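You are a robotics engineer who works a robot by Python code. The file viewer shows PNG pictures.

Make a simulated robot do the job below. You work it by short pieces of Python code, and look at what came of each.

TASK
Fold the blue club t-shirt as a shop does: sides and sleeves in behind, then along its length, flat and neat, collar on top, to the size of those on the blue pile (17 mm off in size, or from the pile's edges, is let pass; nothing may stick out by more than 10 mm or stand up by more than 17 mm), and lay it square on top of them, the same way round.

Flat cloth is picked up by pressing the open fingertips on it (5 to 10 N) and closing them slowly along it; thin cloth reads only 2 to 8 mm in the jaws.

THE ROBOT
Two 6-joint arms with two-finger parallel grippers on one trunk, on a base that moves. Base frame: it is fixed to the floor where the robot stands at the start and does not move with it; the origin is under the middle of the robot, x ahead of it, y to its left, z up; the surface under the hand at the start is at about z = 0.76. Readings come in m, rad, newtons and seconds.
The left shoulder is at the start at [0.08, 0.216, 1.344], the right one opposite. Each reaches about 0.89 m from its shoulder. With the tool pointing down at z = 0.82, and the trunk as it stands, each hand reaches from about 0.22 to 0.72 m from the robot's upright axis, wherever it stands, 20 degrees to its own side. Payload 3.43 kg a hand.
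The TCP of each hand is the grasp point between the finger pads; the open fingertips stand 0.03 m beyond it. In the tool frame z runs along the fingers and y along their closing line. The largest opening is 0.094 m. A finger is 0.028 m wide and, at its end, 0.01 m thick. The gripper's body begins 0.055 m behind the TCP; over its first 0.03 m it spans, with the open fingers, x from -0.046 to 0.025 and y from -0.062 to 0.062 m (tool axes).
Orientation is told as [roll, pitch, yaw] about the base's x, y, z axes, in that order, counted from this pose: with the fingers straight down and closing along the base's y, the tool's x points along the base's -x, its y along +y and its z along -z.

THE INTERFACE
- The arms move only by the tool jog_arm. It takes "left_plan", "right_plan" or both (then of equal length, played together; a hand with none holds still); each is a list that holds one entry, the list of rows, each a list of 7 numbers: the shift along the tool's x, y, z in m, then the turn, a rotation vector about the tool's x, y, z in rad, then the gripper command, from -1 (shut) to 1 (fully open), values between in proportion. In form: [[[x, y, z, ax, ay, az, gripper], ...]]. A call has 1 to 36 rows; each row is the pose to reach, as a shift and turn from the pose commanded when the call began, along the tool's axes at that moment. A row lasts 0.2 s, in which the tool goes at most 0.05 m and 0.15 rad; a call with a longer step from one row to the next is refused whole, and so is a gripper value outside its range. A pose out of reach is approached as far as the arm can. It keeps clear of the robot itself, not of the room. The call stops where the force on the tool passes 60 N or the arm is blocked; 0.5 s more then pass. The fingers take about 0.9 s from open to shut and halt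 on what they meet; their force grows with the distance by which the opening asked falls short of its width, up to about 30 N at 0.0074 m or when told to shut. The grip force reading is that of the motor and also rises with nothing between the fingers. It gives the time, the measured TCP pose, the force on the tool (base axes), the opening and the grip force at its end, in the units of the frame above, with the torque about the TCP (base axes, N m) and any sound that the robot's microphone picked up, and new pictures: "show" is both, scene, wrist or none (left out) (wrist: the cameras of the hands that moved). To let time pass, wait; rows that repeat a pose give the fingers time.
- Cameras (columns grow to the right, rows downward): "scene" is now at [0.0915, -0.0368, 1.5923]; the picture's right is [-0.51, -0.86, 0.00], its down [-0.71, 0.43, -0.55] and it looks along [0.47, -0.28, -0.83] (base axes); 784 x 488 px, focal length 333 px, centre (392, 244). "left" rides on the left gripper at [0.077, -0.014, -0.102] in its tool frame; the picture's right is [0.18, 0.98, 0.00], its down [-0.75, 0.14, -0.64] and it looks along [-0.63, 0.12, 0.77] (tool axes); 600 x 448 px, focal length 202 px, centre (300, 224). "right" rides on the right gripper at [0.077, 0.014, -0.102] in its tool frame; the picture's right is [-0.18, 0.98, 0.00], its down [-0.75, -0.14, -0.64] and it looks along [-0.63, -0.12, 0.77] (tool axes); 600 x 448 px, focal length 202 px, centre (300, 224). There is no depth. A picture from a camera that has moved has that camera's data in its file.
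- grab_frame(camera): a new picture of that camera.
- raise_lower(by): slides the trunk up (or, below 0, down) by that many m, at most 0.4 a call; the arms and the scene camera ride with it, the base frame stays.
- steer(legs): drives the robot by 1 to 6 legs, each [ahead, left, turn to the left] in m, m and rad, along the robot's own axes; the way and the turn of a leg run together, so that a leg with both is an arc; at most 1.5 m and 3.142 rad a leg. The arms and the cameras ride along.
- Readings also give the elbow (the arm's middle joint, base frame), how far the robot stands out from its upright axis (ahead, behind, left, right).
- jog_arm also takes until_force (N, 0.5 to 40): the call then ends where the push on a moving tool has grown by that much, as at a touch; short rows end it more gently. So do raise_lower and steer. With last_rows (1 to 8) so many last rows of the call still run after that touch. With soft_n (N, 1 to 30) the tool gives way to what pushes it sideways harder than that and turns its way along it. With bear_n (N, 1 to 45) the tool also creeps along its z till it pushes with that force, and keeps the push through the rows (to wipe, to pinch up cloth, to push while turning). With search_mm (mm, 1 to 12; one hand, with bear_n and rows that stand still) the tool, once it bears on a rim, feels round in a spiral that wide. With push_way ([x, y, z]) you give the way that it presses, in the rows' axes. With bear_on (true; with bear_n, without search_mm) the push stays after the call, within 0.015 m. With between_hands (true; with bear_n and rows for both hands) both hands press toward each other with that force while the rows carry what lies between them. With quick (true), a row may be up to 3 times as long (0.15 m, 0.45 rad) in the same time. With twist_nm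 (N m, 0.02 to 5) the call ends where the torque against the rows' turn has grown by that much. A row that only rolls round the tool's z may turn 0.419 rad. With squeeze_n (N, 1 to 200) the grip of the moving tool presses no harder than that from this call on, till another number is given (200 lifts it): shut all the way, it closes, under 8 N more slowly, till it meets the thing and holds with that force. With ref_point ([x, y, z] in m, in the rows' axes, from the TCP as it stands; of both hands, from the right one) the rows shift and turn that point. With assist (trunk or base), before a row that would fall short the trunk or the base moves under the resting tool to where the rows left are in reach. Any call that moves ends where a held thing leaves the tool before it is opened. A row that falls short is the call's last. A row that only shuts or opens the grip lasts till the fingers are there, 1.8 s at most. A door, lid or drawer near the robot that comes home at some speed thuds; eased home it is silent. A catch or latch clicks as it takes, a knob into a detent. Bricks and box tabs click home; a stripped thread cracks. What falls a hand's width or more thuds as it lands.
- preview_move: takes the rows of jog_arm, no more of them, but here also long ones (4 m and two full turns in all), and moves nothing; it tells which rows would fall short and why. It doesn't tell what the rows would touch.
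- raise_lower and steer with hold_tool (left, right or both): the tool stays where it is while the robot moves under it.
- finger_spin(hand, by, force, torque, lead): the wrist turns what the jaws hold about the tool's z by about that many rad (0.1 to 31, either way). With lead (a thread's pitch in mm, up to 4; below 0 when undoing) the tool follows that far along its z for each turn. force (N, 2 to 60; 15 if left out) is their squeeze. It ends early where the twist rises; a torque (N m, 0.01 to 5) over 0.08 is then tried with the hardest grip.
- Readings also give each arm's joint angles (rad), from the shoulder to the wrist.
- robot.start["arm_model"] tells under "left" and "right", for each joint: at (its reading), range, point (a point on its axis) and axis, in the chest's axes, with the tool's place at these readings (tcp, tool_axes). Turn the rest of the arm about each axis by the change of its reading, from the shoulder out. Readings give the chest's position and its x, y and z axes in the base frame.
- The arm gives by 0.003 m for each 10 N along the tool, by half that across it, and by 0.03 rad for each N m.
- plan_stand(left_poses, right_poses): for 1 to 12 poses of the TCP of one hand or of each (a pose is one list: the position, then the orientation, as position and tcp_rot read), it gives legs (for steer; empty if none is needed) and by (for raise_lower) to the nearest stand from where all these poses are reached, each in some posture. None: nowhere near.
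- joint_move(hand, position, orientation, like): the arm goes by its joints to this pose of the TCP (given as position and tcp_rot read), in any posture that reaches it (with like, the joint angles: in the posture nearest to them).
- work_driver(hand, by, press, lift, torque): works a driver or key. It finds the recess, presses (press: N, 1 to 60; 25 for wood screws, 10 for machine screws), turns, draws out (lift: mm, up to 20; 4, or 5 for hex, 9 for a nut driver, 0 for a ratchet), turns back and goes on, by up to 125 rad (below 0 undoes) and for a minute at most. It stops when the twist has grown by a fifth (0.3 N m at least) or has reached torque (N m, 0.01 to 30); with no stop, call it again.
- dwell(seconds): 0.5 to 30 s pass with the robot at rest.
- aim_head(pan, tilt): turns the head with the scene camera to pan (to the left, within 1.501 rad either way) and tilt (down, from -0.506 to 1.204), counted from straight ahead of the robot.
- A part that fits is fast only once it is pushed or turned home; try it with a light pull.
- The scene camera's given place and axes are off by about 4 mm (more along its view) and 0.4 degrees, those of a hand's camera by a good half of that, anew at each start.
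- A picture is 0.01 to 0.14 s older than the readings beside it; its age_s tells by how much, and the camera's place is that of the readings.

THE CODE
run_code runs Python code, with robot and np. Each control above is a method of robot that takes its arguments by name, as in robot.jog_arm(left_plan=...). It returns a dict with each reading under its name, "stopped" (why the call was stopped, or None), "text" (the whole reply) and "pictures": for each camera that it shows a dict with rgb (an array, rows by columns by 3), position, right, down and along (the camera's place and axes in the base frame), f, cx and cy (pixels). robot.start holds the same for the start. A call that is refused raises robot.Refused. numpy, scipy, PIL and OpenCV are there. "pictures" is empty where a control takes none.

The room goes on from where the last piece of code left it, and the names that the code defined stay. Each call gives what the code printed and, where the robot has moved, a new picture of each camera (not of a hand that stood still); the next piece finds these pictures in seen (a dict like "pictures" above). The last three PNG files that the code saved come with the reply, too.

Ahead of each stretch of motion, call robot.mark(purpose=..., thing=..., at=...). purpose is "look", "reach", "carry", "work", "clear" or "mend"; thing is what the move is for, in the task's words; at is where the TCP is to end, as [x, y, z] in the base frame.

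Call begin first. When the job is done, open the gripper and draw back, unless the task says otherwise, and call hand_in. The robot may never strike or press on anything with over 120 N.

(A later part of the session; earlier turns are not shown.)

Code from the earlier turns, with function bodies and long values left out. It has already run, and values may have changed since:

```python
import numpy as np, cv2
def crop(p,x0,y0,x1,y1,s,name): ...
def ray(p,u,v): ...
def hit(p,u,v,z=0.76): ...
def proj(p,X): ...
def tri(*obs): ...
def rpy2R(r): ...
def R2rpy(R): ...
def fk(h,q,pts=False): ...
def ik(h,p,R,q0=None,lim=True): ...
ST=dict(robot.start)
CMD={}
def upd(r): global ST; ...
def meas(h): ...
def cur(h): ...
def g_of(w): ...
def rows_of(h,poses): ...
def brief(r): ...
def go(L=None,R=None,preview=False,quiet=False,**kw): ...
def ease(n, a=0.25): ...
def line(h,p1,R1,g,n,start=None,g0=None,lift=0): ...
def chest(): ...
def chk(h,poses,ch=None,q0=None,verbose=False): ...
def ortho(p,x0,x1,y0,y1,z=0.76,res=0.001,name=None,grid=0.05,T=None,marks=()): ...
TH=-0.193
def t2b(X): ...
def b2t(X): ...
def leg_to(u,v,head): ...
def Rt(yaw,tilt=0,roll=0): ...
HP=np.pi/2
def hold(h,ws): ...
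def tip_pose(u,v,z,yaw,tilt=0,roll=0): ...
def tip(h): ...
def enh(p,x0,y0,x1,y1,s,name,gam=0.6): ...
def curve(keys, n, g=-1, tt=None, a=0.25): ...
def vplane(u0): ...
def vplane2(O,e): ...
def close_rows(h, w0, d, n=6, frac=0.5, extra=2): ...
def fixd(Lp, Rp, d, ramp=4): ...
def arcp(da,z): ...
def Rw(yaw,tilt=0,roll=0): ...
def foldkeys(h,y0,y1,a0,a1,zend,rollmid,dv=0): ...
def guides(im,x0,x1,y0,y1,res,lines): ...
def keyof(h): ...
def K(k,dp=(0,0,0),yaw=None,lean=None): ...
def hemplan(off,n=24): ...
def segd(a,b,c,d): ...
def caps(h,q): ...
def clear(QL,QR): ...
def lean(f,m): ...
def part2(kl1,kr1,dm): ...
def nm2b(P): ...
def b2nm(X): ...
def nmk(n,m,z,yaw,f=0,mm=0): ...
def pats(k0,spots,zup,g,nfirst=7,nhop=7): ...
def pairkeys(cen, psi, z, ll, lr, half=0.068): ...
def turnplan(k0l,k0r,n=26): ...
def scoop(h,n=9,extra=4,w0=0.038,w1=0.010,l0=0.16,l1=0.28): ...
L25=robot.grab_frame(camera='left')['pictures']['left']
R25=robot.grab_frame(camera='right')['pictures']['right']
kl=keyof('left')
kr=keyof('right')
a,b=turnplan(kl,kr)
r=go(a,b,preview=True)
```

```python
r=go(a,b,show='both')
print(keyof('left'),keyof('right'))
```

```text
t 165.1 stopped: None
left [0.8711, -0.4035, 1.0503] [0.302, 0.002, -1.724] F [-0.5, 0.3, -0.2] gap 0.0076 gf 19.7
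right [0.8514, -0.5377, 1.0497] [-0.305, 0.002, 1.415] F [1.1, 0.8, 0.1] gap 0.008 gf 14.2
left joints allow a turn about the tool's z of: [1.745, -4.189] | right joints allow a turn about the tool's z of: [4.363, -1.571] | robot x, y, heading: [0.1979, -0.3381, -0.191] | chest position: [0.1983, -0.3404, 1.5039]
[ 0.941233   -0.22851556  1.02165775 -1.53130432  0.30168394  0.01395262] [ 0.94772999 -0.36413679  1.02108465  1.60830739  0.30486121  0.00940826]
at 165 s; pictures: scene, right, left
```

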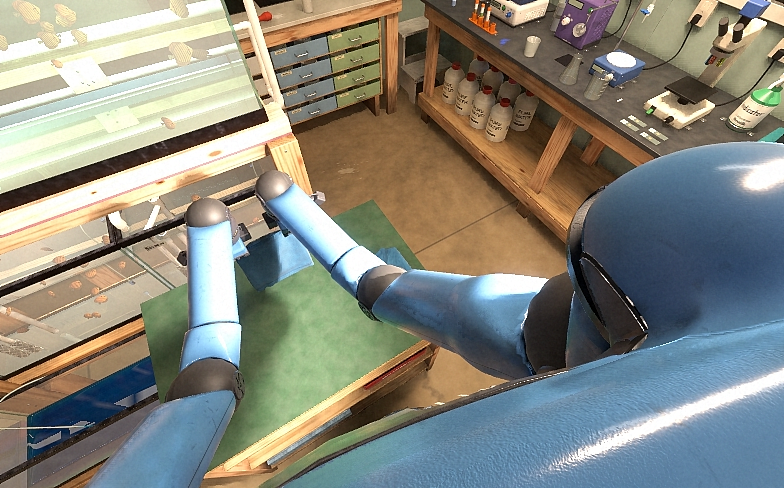

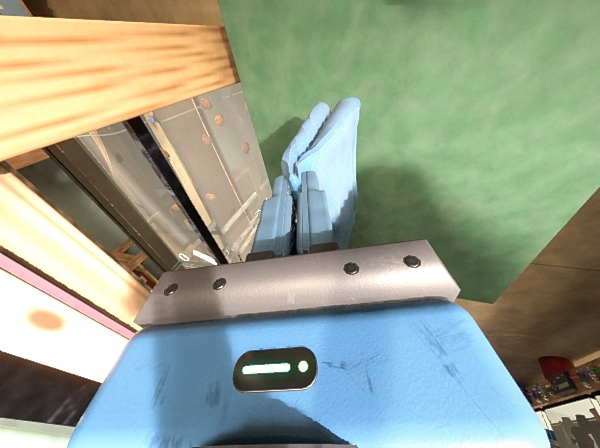

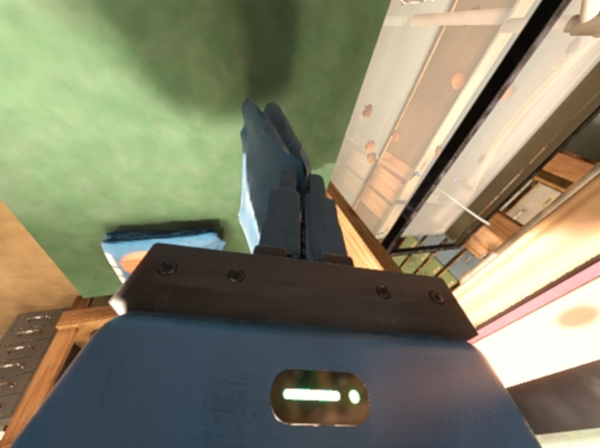

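```python
print(b2t(chest()[0]))
leg=leg_to(0.259,-0.585,TH);print(leg)
r=robot.steer(legs=[leg]);upd(r);CMD.clear();brief(r)
print(b2t(chest()[0]),keyof('left'),keyof('right'))
pl=robot.grab_frame(camera='left')['pictures']['left'];pr=robot.grab_frame(camera='right')['pictures']['right'];ps=robot.grab_frame(camera='scene')['pictures']['scene']
```

```text
[ 0.25990831 -0.29604513  1.5039    ]
[-0.0009390942512743204, -0.2889547709448864, -0.00021306395125278432]
t 171.2 stopped: stopped in leg 1: the robot was blocked (the scanner: something stands in the base's way); the commanded pose is now the measured one
left [0.8478, -0.5235, 1.05] [0.302, 0.002, -1.724] F [0.0, -0.5, 0.9] gap 0.0076 gf 19.6
right [0.8278, -0.6577, 1.0495] [-0.305, 0.002, 1.415] F [0.5, 1.3, -0.8] gap 0.008 gf 12.9
robot x, y, heading: [0.177, -0.4592, -0.191] | chest position: [0.1747, -0.4611, 1.5039] | stops so far: 1 | stopped in leg 1: the robot was blocked (the scanner: something stands in the base's way); the commanded pose is now the measured one
[ 0.25989724 -0.4190307   1.5039    ] [ 0.94138209 -0.35075658  1.02135775 -1.53130432  0.30168394  0.01395262] [ 0.94758465 -0.48643535  1.02088465  1.60830739  0.30486121  0.00940826]
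at 171 s; pictures: scene, right, left
```

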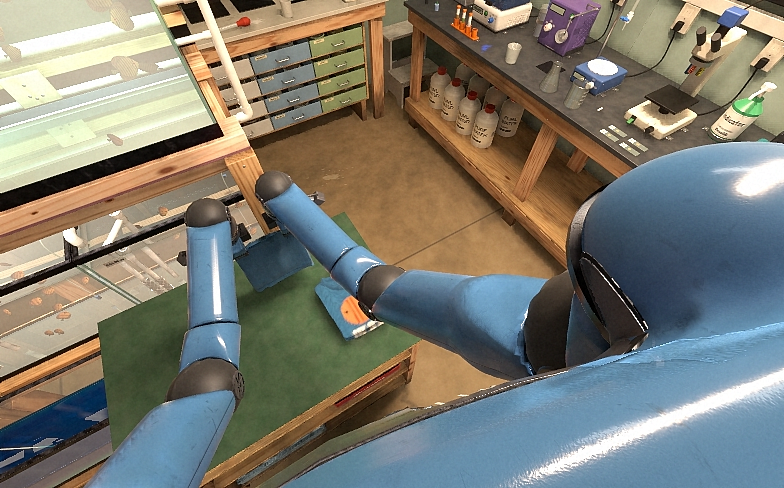

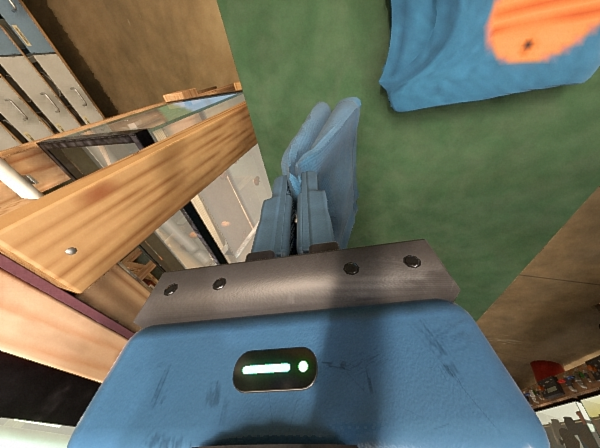

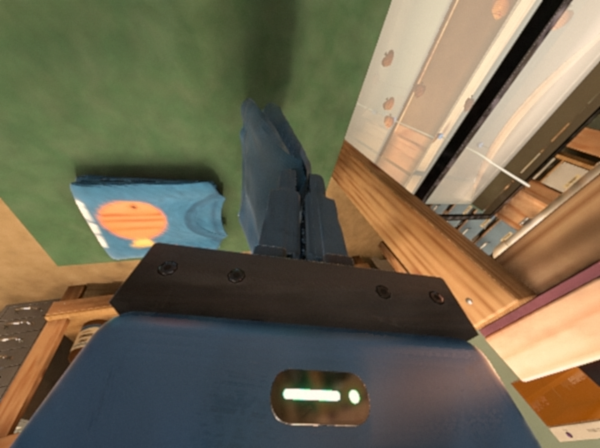

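```python
print(r['text'])
print({k:v for k,v in ST.items() if 'stand' in k or 'head' in k})
print(ps['position'],ps['along'])
ortho(ps,-0.4,1.4,-1.6,0.2,z=0.0,res=0.002,T=t2b,name='floor.png',grid=0.1)
```

```text
time_s: 171.2
left_position: [0.8478, -0.5235, 1.05]
left_tcp_rot: [0.302, 0.002, -1.724]
left_ft_force: [0.0, -0.5, 0.9]
left_moment: [-0.05, -0.03, 0.43]
left_finger_gap: 0.0076
left_gripper_force: 19.6
left_joint angles: [-0.276, 0.595, 0.0, 1.159, -0.094, -1.466, -1.26]
left_elbow: [0.503, -0.37, 1.225]
right_position: [0.8278, -0.6577, 1.0495]
right_tcp_rot: [-0.305, 0.002, 1.415]
right_ft_force: [0.5, 1.3, -0.8]
right_moment: [-0.15, 0.06, 0.17]
right_finger_gap: 0.008
right_gripper_force: 12.9
right_joint angles: [-0.265, 0.607, 0.0, 1.134, -0.07, -1.443, -1.346]
right_elbow: [0.448, -0.671, 1.228]
trunk travel left (down, up): [-0.836, 0.004]
robot x, y, heading: [0.177, -0.4592, -0.191]
stands out: [0.71, 0.4, 0.38, 0.38]
chest position: [0.1747, -0.4611, 1.5039]
chest axes: [[0.9815, -0.1914, -0.0004], [0.1914, 0.9815, 0.0], [0.0004, -0.0001, 1.0]]
head pan, tilt: [-0.541, 0.984]
stops so far: 1
stopped in leg 1: the robot was blocked (the scanner: something stands in the base's way); the commanded pose is now the measured one
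{'robot x, y, heading': [0.177, -0.4592, -0.191], 'stands out': [0.71, 0.4, 0.38, 0.38], 'head pan, tilt': [-0.541, 0.984]}
[ 0.2573 -0.5145  1.7529] [ 0.4114 -0.3705 -0.8328]
at 171 s; pictures: floor.png
```

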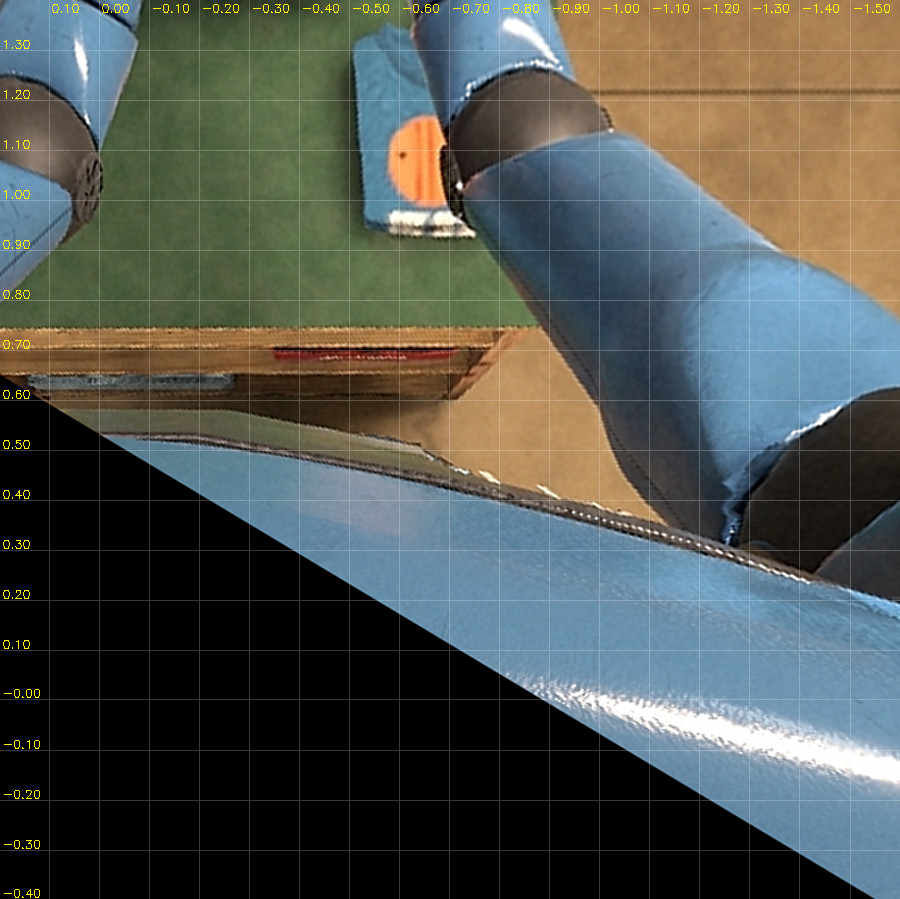

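```python
for px in [(510,222),(415,115),(412,380)]:
    print(px,np.round(b2t(hit(ps,*px,0.0)),3))
from PIL import Image
ortho(pl,0.62,1.02,-0.76,-0.36,z=0.797,res=0.0005,T=t2b,name='o_l.png',grid=0.02)
ortho(pr,0.62,1.02,-0.76,-0.36,z=0.797,res=0.0005,T=t2b,name='o_r.png',grid=0.02)
ortho(ps,0.62,1.02,-0.76,-0.36,z=0.797,res=0.0005,T=t2b,name='o_s.png',grid=0.02)
```

```text
(510, 222) [ 1.1   -1.814  0.   ]
(415, 115) [ 2.381 -1.901  0.   ]
(412, 380) [ 0.603 -0.723  0.   ]
at 171 s; pictures: o_l.png, o_r.png, o_s.png
```

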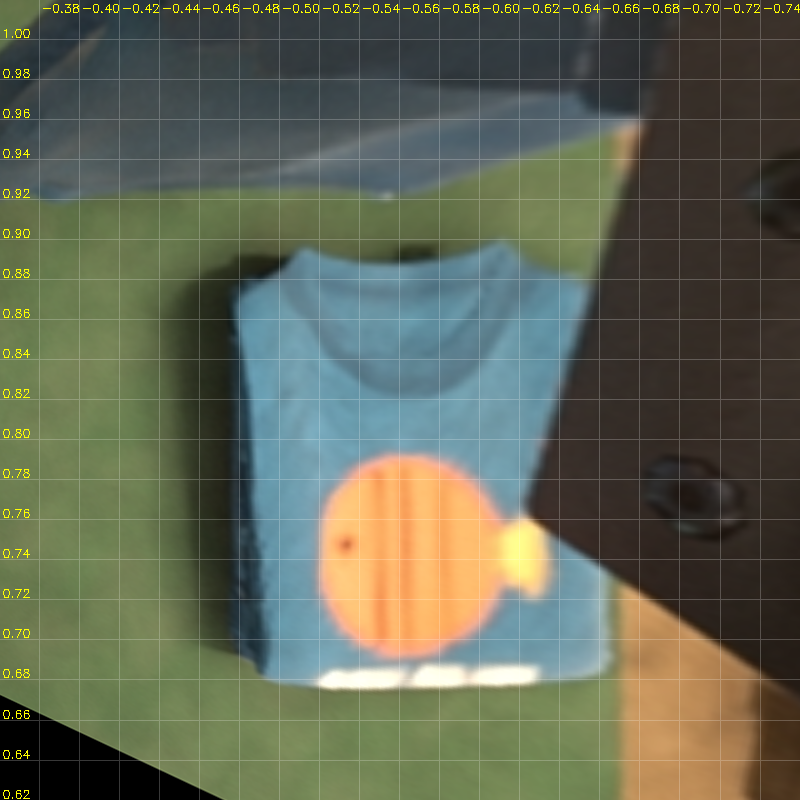

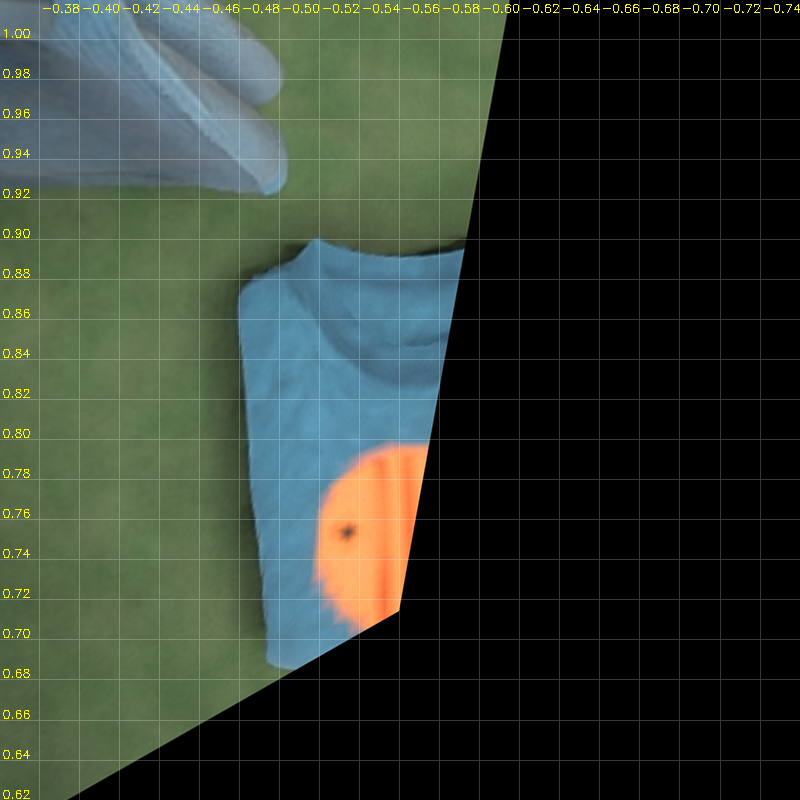

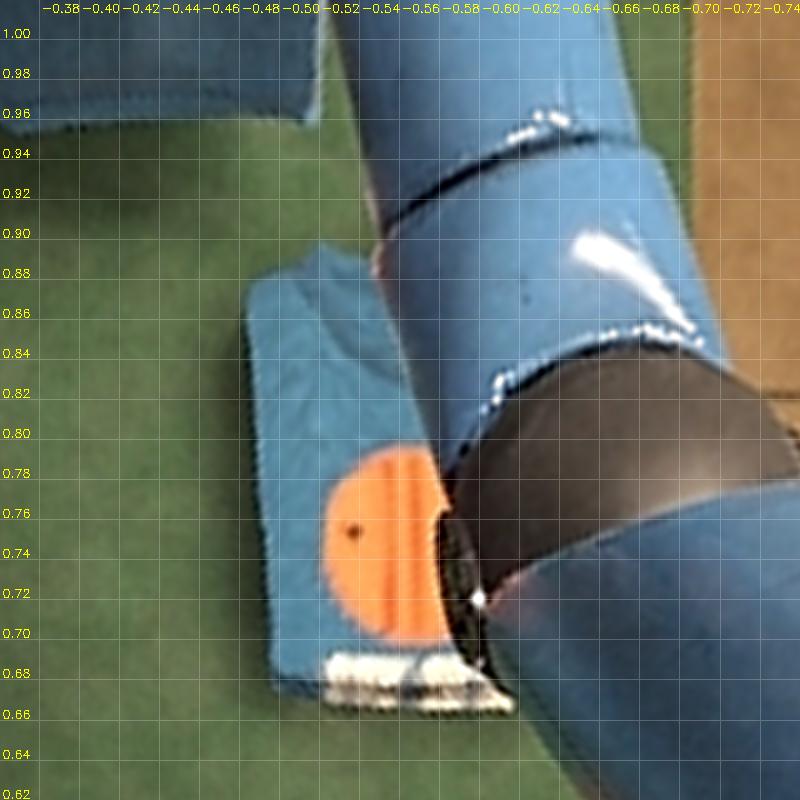

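```python
rot=0.05
def PK(u,z,ln,v0=-0.578,u0=0.70,rot=rot,side=0.0):
    v=v0+(u-u0)*np.tan(rot)
    l=(ln*np.cos(rot),ln*np.sin(rot)+side)
    return pairkeys([u,v],-HP+rot,z,l,l)
kl=keyof('left'); kr=keyof('right')
k1=PK(0.955,1.005,0.35)
a=curve([kl,k1[0]],12);b=curve([kr,k1[1]],12)
QL=chk('left',a);QR=chk('right',b);clear(QL,QR)
ks=[k1,PK(0.945,0.965,0.38),PK(0.895,0.935,0.45),PK(0.80,0.875,0.6),PK(0.73,0.828,0.72),PK(0.705,0.814,0.75)]
a2=curve([k[0] for k in ks],24);b2=curve([k[1] for k in ks],24)
for dz in (0,-0.1,-0.2):
    c,A=chest();ch=(c+[0,0,dz],A)
    print('dz',dz)
    Q1=chk('left',a2,ch=ch,q0=QL[-1]);Q2=chk('right',b2,ch=ch,q0=QR[-1]);clear(Q1,Q2)
```

```text
left worst 0.0 max dq 0.08 step 0.015 0.005 q end [-0.51  0.85  0.62 -0.2  -1.18 -0.96]
right worst 0.0 max dq 0.03 step 0.015 0.005 q end [ 0.01  0.54  1.18  0.02 -1.38 -1.63]
clearance [0.031, 0.031, 0.031, 0.032, 0.032, 0.032, 0.032, 0.032, 0.032, 0.032, 0.032, 0.032] ('body', 'body')
dz 0
left worst 0.0 max dq 0.12 step 0.019 0.024 q end [-1.    0.18  0.95 -0.85 -0.9  -0.05]
right worst 0.0 max dq 0.07 step 0.019 0.024 q end [ 0.09 -0.29  1.45  0.23 -0.43 -1.89]
clearance [0.032, 0.032, 0.032, 0.032, 0.032, 0.032, 0.032, 0.032, 0.032, 0.032, 0.032, 0.032, 0.032, 0.032, 0.032, 0.032, 0.032, 0.032, 0.032, 0.032, 0.032, 0.032, 0.032, 0.032] ('body', 'body')
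dz -0.1
left worst 0.0 max dq 0.08 step 0.019 0.024 q end [-1.    0.06  1.44 -0.7  -1.17 -0.35]
right worst 0.0 max dq 0.07 step 0.019 0.024 q end [ 0.09 -0.39  1.86  0.14 -0.73 -1.78]
clearance [0.032, 0.032, 0.032, 0.032, 0.032, 0.032, 0.032, 0.032, 0.032, 0.032, 0.032, 0.032, 0.032, 0.032, 0.032, 0.032, 0.032, 0.032, 0.032, 0.032, 0.032, 0.032, 0.032, 0.032] ('body', 'body')
dz -0.2
left worst 0.0 max dq 0.08 step 0.019 0.024 q end [-1.    0.06  1.76 -0.64 -1.42 -0.55]
right worst 0.0 max dq 0.08 step 0.019 0.024 q end [ 0.09 -0.4   2.18  0.11 -1.04 -1.73]
clearance [0.032, 0.032, 0.032, 0.032, 0.032, 0.032, 0.032, 0.032, 0.032, 0.032, 0.032, 0.032, 0.032, 0.032, 0.032, 0.032, 0.032, 0.032, 0.032, 0.032, 0.032, 0.032, 0.032, 0.032] ('body', 'body')
at 171 s; pictures: none, as the robot has not moved
```

```python
robot.mark(purpose="carry",thing="folded blue club t-shirt onto the blue pile",at=[float(x) for x in t2b([0.69,-0.578,0.835])])
k1=PK(0.95,1.012,0.35)
a=curve([kl,k1[0]],12);b=curve([kr,k1[1]],12)
r=go(a,b,show='both')
pl,pr,ps=r['pictures']['left'],r['pictures']['right'],r['pictures']['scene']
print(keyof('left'),keyof('right'))
```

```text
t 174.1 stopped: None
left [0.8232, -0.6685, 1.041] [0.346, -0.002, -1.714] F [-0.1, 0.9, -1.2] gap 0.0076 gf 19.4
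right [0.8039, -0.8034, 1.0403] [-0.354, 0.002, 1.426] F [0.1, 3.0, 0.1] gap 0.008 gf 13.5
left joints allow a turn about the tool's z of: [1.92, -3.84] | right joints allow a turn about the tool's z of: [4.538, -1.396] | robot x, y, heading: [0.177, -0.4592, -0.191] | chest position: [0.1746, -0.461, 1.5039] | stops so far: 1
[ 0.94630118 -0.49774497  1.01277795 -1.52065051  0.34566687  0.01530525] [ 0.95345977 -0.6338473   1.01216025  1.61935774  0.35368134  0.01514398]
at 174 s; pictures: scene, right, left
```

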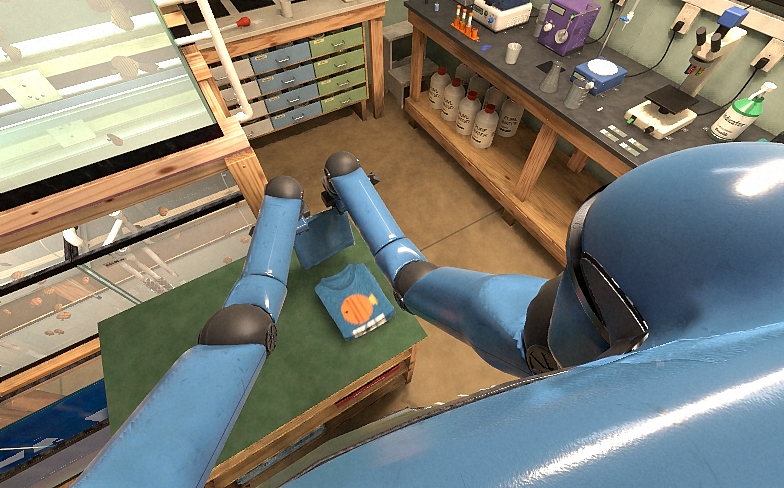

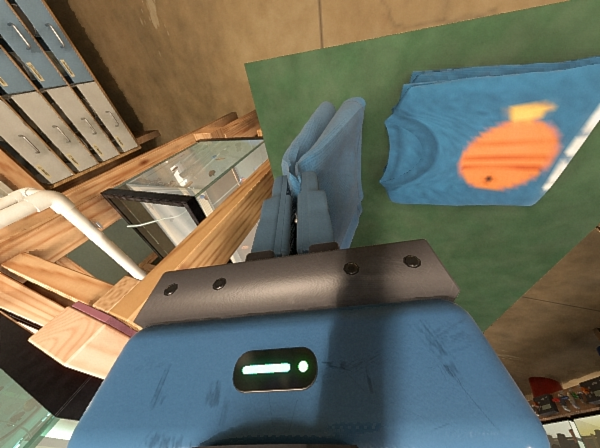

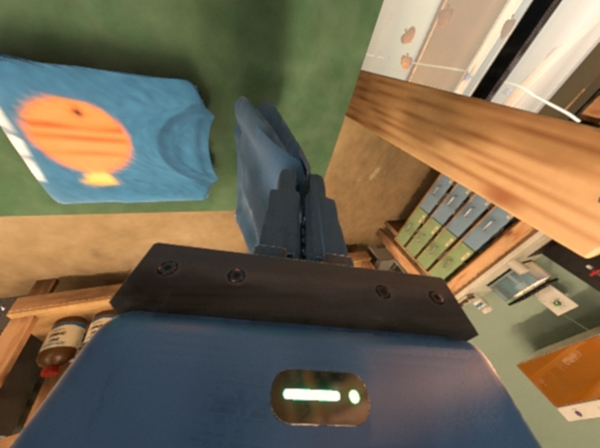

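```python
pl=robot.grab_frame(camera='left')['pictures']['left'];pr=robot.grab_frame(camera='right')['pictures']['right'];ps=robot.grab_frame(camera='scene')['pictures']['scene']
for p in (pl,pr,ps): print(np.round(b2t(p['position']),3))
ortho(pl,0.62,1.02,-0.76,-0.36,z=0.795,res=0.0005,T=t2b,name='o_l.png',grid=0.02)
ortho(pr,0.62,1.02,-0.76,-0.36,z=0.795,res=0.0005,T=t2b,name='o_r.png',grid=0.02)
ortho(ps,0.62,1.02,-0.76,-0.36,z=0.795,res=0.0005,T=t2b,name='o_s.png',grid=0.02)
```

```text
[ 0.885 -0.425  1.132]
[ 0.898 -0.713  1.131]
[ 0.351 -0.456  1.753]
at 175 s; pictures: o_l.png, o_r.png, o_s.png
```

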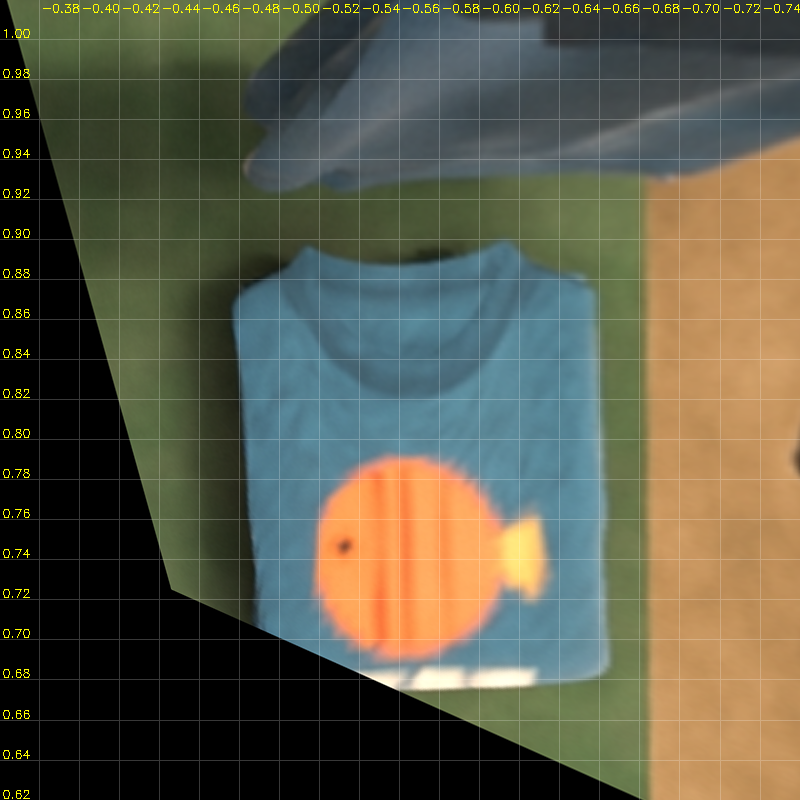

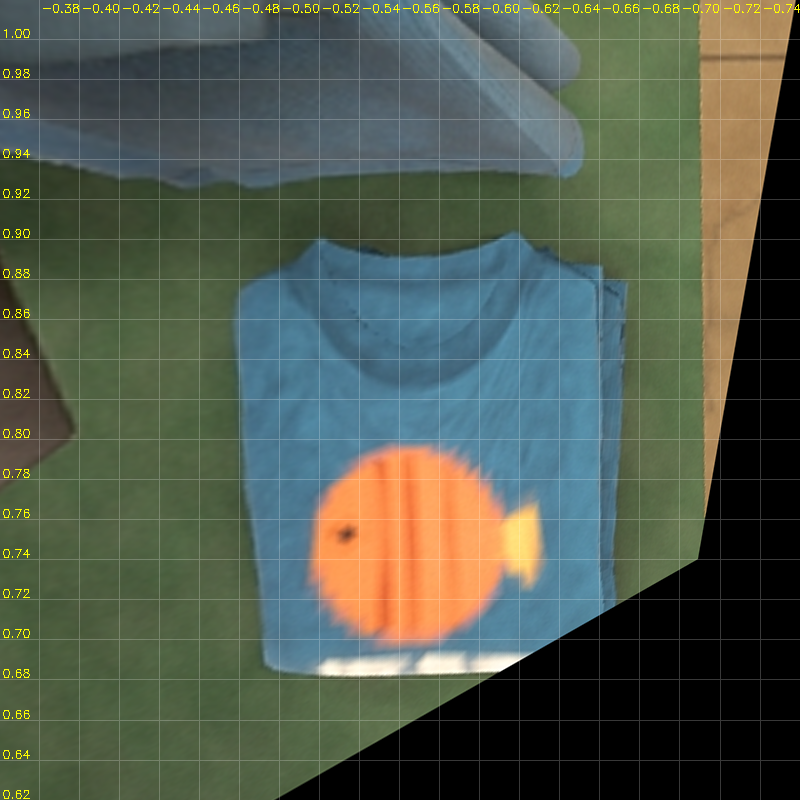

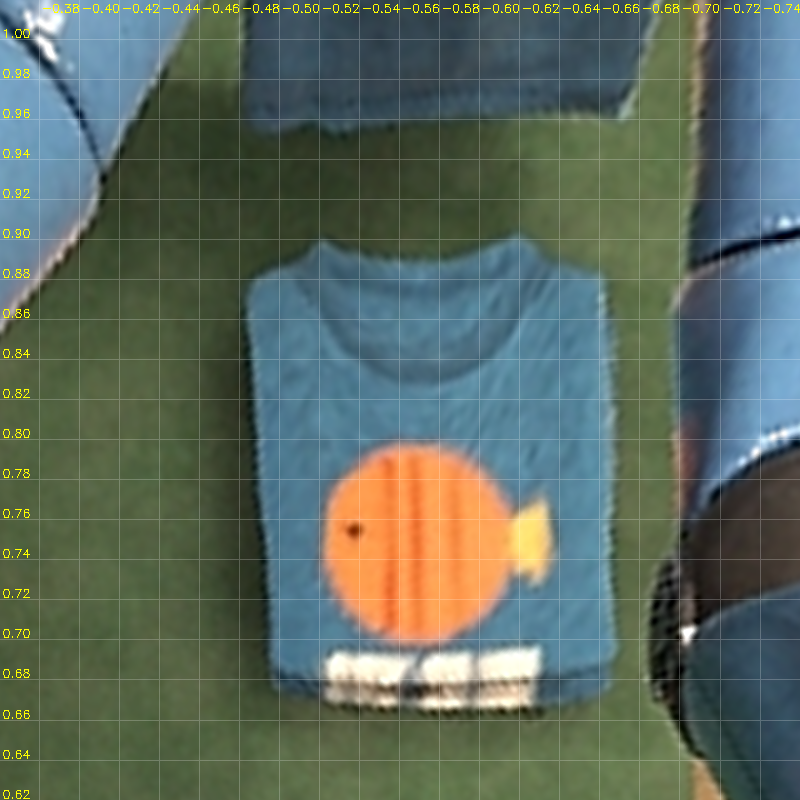

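```python
kl=keyof('left'); kr=keyof('right')
def PK2(u,z,ln): return PK(u,z,ln,v0=-0.576,u0=0.70,rot=0.04)
ks=[(kl,kr),PK2(0.925,0.975,0.40),PK2(0.875,0.942,0.48),PK2(0.805,0.888,0.61),PK2(0.745,0.841,0.73),PK2(0.716,0.822,0.79)]
a2=curve([k[0] for k in ks],24);b2=curve([k[1] for k in ks],24)
Q1=chk('left',a2);Q2=chk('right',b2);clear(Q1,Q2)
r=go(a2,b2,show='both')
pl,pr,ps=r['pictures']['left'],r['pictures']['right'],r['pictures']['scene']
print(keyof('left'),keyof('right'))
```

```text
left worst 0.0 max dq 0.08 step 0.017 0.025 q end [-0.98  0.18  0.96 -0.9  -0.89 -0.05]
right worst 0.0 max dq 0.07 step 0.017 0.025 q end [ 0.07 -0.28  1.45  0.21 -0.39 -1.85]
clearance [0.032, 0.032, 0.032, 0.032, 0.032, 0.032, 0.032, 0.032, 0.032, 0.032, 0.032, 0.032, 0.032, 0.032, 0.032, 0.032, 0.032, 0.032, 0.032, 0.032, 0.032, 0.032, 0.032, 0.032] ('body', 'body')
t 180.8 stopped: None
left [0.5816, -0.6329, 0.8437] [0.789, -0.005, -1.723] F [0.1, 0.8, 1.6] gap 0.0076 gf 20.0
right [0.5611, -0.7664, 0.843] [-0.791, 0.002, 1.419] F [0.1, 3.4, 0.6] gap 0.008 gf 11.8
left joints allow a turn about the tool's z of: [2.967, -2.967] | right joints allow a turn about the tool's z of: [4.887, -1.047] | robot x, y, heading: [0.177, -0.4592, -0.191] | chest position: [0.1743, -0.4609, 1.5039] | stops so far: 1
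[ 0.71347043 -0.50883316  0.8225636  -1.52791837  0.78850594  0.02826606] [ 0.71899615 -0.64371264  0.821906    1.612835    0.79039351  0.03101986]
at 181 s; pictures: scene, right, left
```

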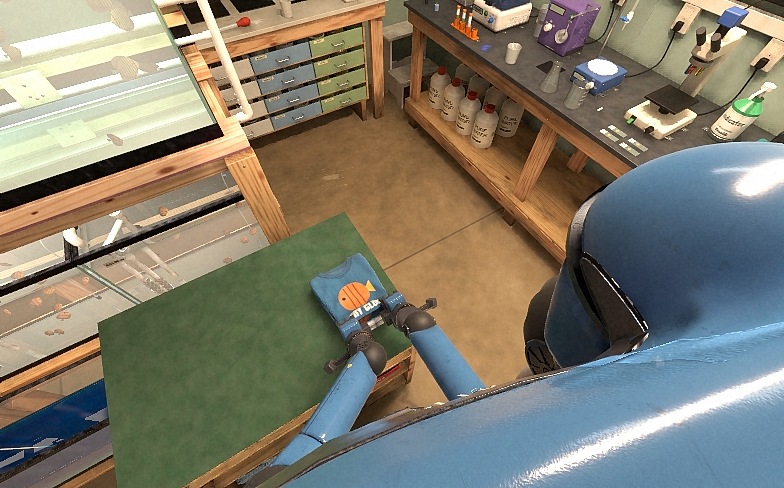

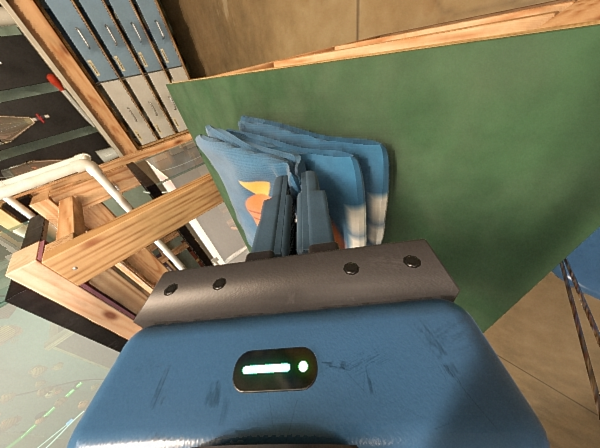

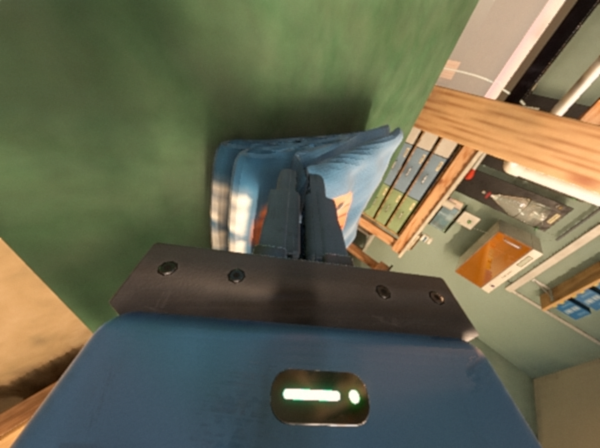

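```python
pl=robot.grab_frame(camera='left')['pictures']['left'];pr=robot.grab_frame(camera='right')['pictures']['right'];ps=robot.grab_frame(camera='scene')['pictures']['scene']
for p in (pl,pr,ps): print(np.round(b2t(p['position']),3))
ortho(ps,0.62,1.02,-0.76,-0.36,z=0.818,res=0.0005,T=t2b,name='o_s.png',grid=0.02)
enh(pl,190,100,430,270,4,'e_l.png',0.7)
enh(pr,170,90,410,260,4,'e_r.png',0.8)
```

```text
[ 0.607 -0.437  0.905]
[ 0.618 -0.725  0.905]
[ 0.351 -0.456  1.753]
at 181 s; pictures: o_s.png, e_l.png, e_r.png
```

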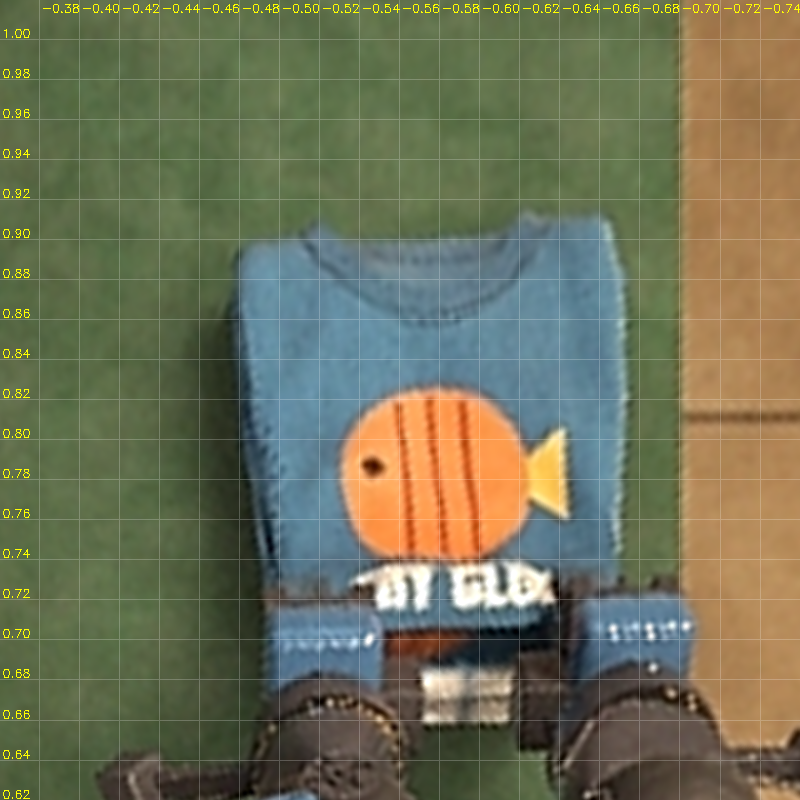

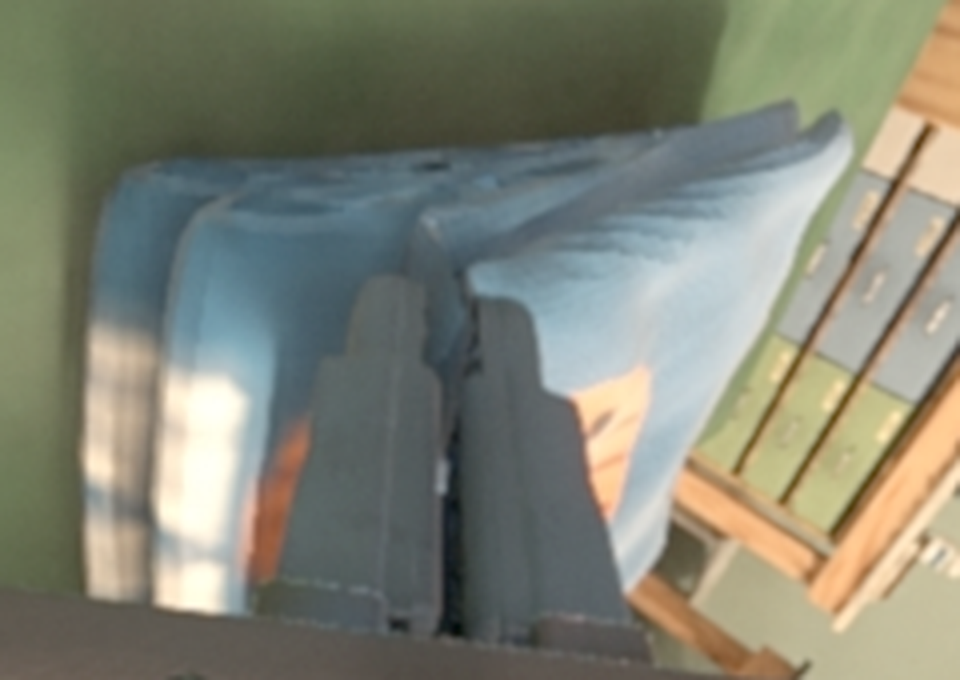

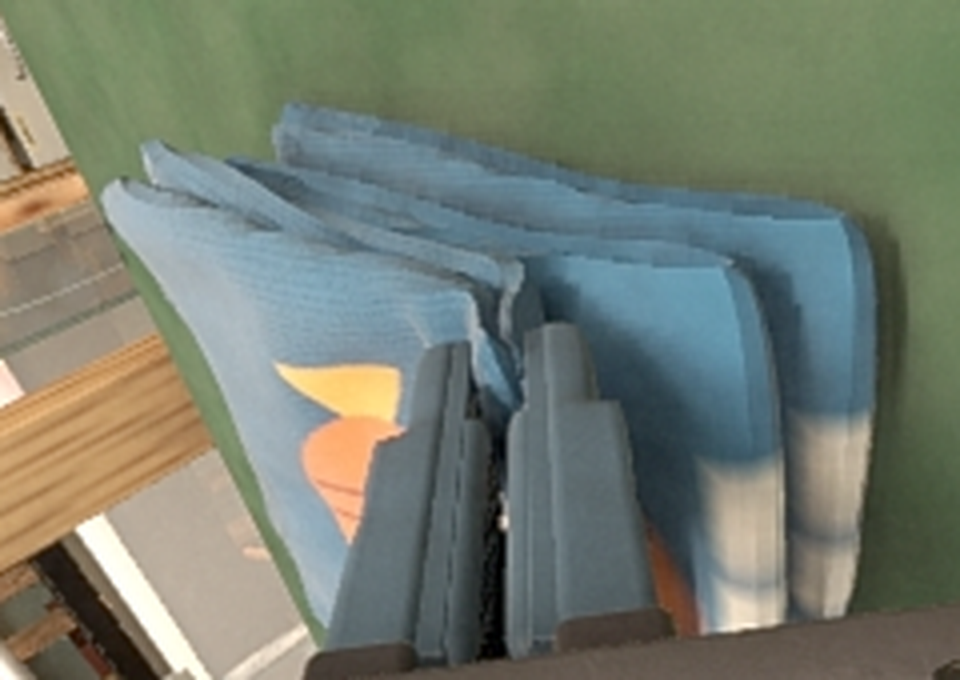

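```python
kl=keyof('left'); kr=keyof('right')
kf=PK(0.702,0.814,0.80,v0=-0.5765,u0=0.70,rot=0.022)
a=curve([kl,kf[0]],5);b=curve([kr,kf[1]],5)
chk('left',a);chk('right',b)
r=go(a,b)
robot.mark(purpose="clear",thing="folded blue club t-shirt",at=[float(x) for x in t2b([0.60,-0.576,0.91])])
G44=g_of(0.044)
def rel(k,side):
    up=np.array([np.cos(0.8),0,np.sin(0.8)])
    k1=K(k,0.005*up);k2=K(k,0.0135*up)
    rows=[(*tip_pose(*k),g_of(0.016)),(*tip_pose(*k1),g_of(0.026)),(*tip_pose(*K(k,0.0095*up)),g_of(0.036)),(*tip_pose(*k2),G44),(*tip_pose(*k2),G44)]
    rows+=curve([k2,K(k2,[-0.022,0,0.005]),K(k2,[-0.052,side*0.003,0.022]),K(k2,[-0.075,side*0.012,0.07],lean=(0.68,0.0))],11,g=G44)
    return rows
a=rel(kf[0],1);b=rel(kf[1],-1)
Q1=chk('left',a);Q2=chk('right',b);clear(Q1,Q2)
r=go(a,b,show='both')
pl,pr,ps=r['pictures']['left'],r['pictures']['right'],r['pictures']['scene']
print(keyof('left'),keyof('right'))
```

```text
left worst 0.0 max dq 0.01 step 0.004 0.005 q end [-1.01  0.17  0.94 -0.93 -0.88  0.  ]
right worst 0.0 max dq 0.01 step 0.004 0.005 q end [ 0.07 -0.31  1.44  0.2  -0.34 -1.82]
t 181.7 stopped: None
left [0.5776, -0.6329, 0.841] [0.789, -0.004, -1.731] F [-0.2, -0.4, 1.2] gap 0.0076 gf 19.6
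right [0.5514, -0.7651, 0.8375] [-0.799, 0.005, 1.408] F [0.9, 2.9, 2.8] gap 0.008 gf 13.1
left hand out of reach, approached as far as the arm can: row 3 (row 3: the arm would meet the robot's body; short by 0.005 m and 0.0 rad) | left joints allow a turn about the tool's z of: [0.0, -2.967] | right joints allow a turn about the tool's z of: [4.887, -1.047] | robot x, y, heading: [0.1771, -0.4592, -0.191] | chest position: [0.1742, -0.4609, 1.5039] | stops so far: 1
left worst 0.0 max dq 0.07 step 0.015 0.034 q end [-1.1  -0.06  1.55 -0.64 -1.22 -0.3 ]
right worst 0.0 max dq 0.08 step 0.015 0.034 q end [ 0.14 -0.53  1.91  0.14 -0.71 -1.81]
clearance [0.032, 0.032, 0.032, 0.032, 0.032, 0.032, 0.032, 0.032, 0.035, 0.038, 0.041, 0.044, 0.048, 0.052, 0.055, 0.056] ('body', 'body')
t 182.6 stopped: None
left [0.5777, -0.6329, 0.8406] [0.789, -0.004, -1.731] F [-0.6, -0.4, 1.3] gap 0.0156 gf 0.0
right [0.5452, -0.7638, 0.8348] [-0.801, -0.005, 1.401] F [0.9, 4.1, 4.6] gap 0.016 gf 0.1
left hand out of reach, approached as far as the arm can: row 1 (row 1: the arm would meet the robot's body; short by 0.011 m and 0.017 rad) | left joints allow a turn about the tool's z of: [0.0, -2.967] | right joints allow a turn about the tool's z of: [4.887, -1.222] | robot x, y, heading: [0.177, -0.4592, -0.191] | chest position: [0.1742, -0.4609, 1.5039] | stops so far: 1
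[ 0.70964756 -0.50973031  0.81946351 -1.5363347   0.78868018  0.02274006] [ 0.70311069 -0.64444297  0.81392059  1.59188308  0.80069702  0.02246543]
at 183 s; pictures: scene, right, left
```

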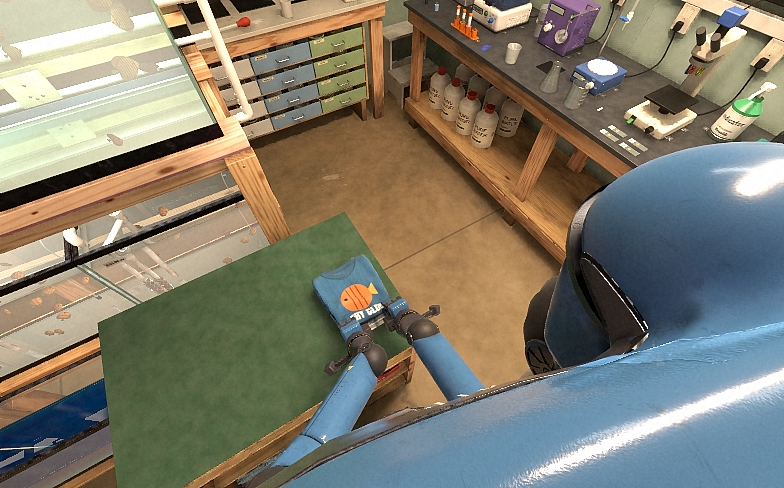

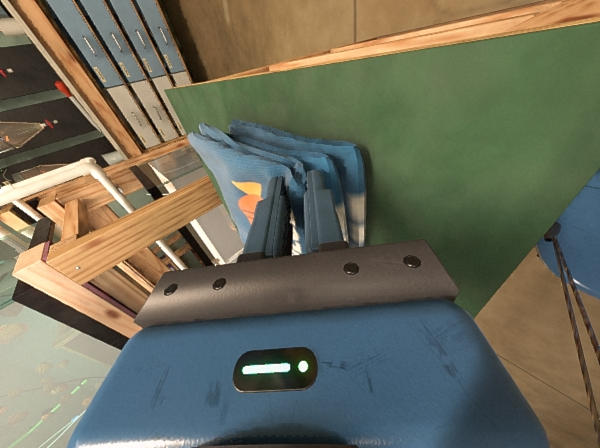

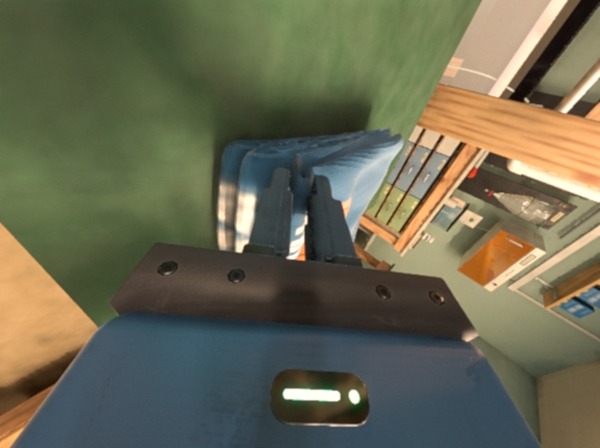

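```python
pl=robot.grab_frame(camera='left')['pictures']['left'];pr=robot.grab_frame(camera='right')['pictures']['right'];ps=robot.grab_frame(camera='scene')['pictures']['scene']
CMD.clear()
print(r['text'])
ortho(ps,0.62,1.02,-0.76,-0.36,z=0.818,res=0.0005,T=t2b,name='o_s.png',grid=0.02)
enh(pl,190,100,430,270,4,'e_l.png',0.7)
enh(pr,170,90,410,260,4,'e_r.png',0.8)
```

```text
time_s: 182.6
left_position: [0.5777, -0.6329, 0.8406]
left_tcp_rot: [0.789, -0.004, -1.731]
left_ft_force: [-0.6, -0.4, 1.3]
left_moment: [-0.11, 0.27, 0.42]
left_finger_gap: 0.0156
left_gripper_force: 0.0
left_joint angles: [-0.991, 0.176, 0.0, 0.955, -0.899, -0.881, -0.037]
left_elbow: [0.332, -0.357, 1.154]
left hand out of reach, approached as far as the arm can: row 1 (row 1: the arm would meet the robot's body; short by 0.011 m and 0.017 rad)
right_position: [0.5452, -0.7638, 0.8348]
right_tcp_rot: [-0.801, -0.005, 1.401]
right_ft_force: [0.9, 4.1, 4.6]
right_moment: [-0.16, 0.29, -0.55]
right_finger_gap: 0.016
right_gripper_force: 0.1
right_joint angles: [0.075, -0.309, 0.0, 1.436, 0.223, -0.335, -1.847]
right_elbow: [0.139, -0.668, 1.148]
left joints allow a turn about the tool's z of: [0.0, -2.967]
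right joints allow a turn about the tool's z of: [4.887, -1.222]
trunk travel left (down, up): [-0.836, 0.004]
robot x, y, heading: [0.177, -0.4592, -0.191]
stands out: [0.46, 0.4, 0.38, 0.38]
chest position: [0.1742, -0.4609, 1.5039]
chest axes: [[0.9815, -0.1914, 0.0], [0.1914, 0.9815, 0.0], [0.0001, 0.0, 1.0]]
head pan, tilt: [-0.541, 0.984]
stops so far: 1
at 183 s; pictures: o_s.png, e_l.png, e_r.png
```

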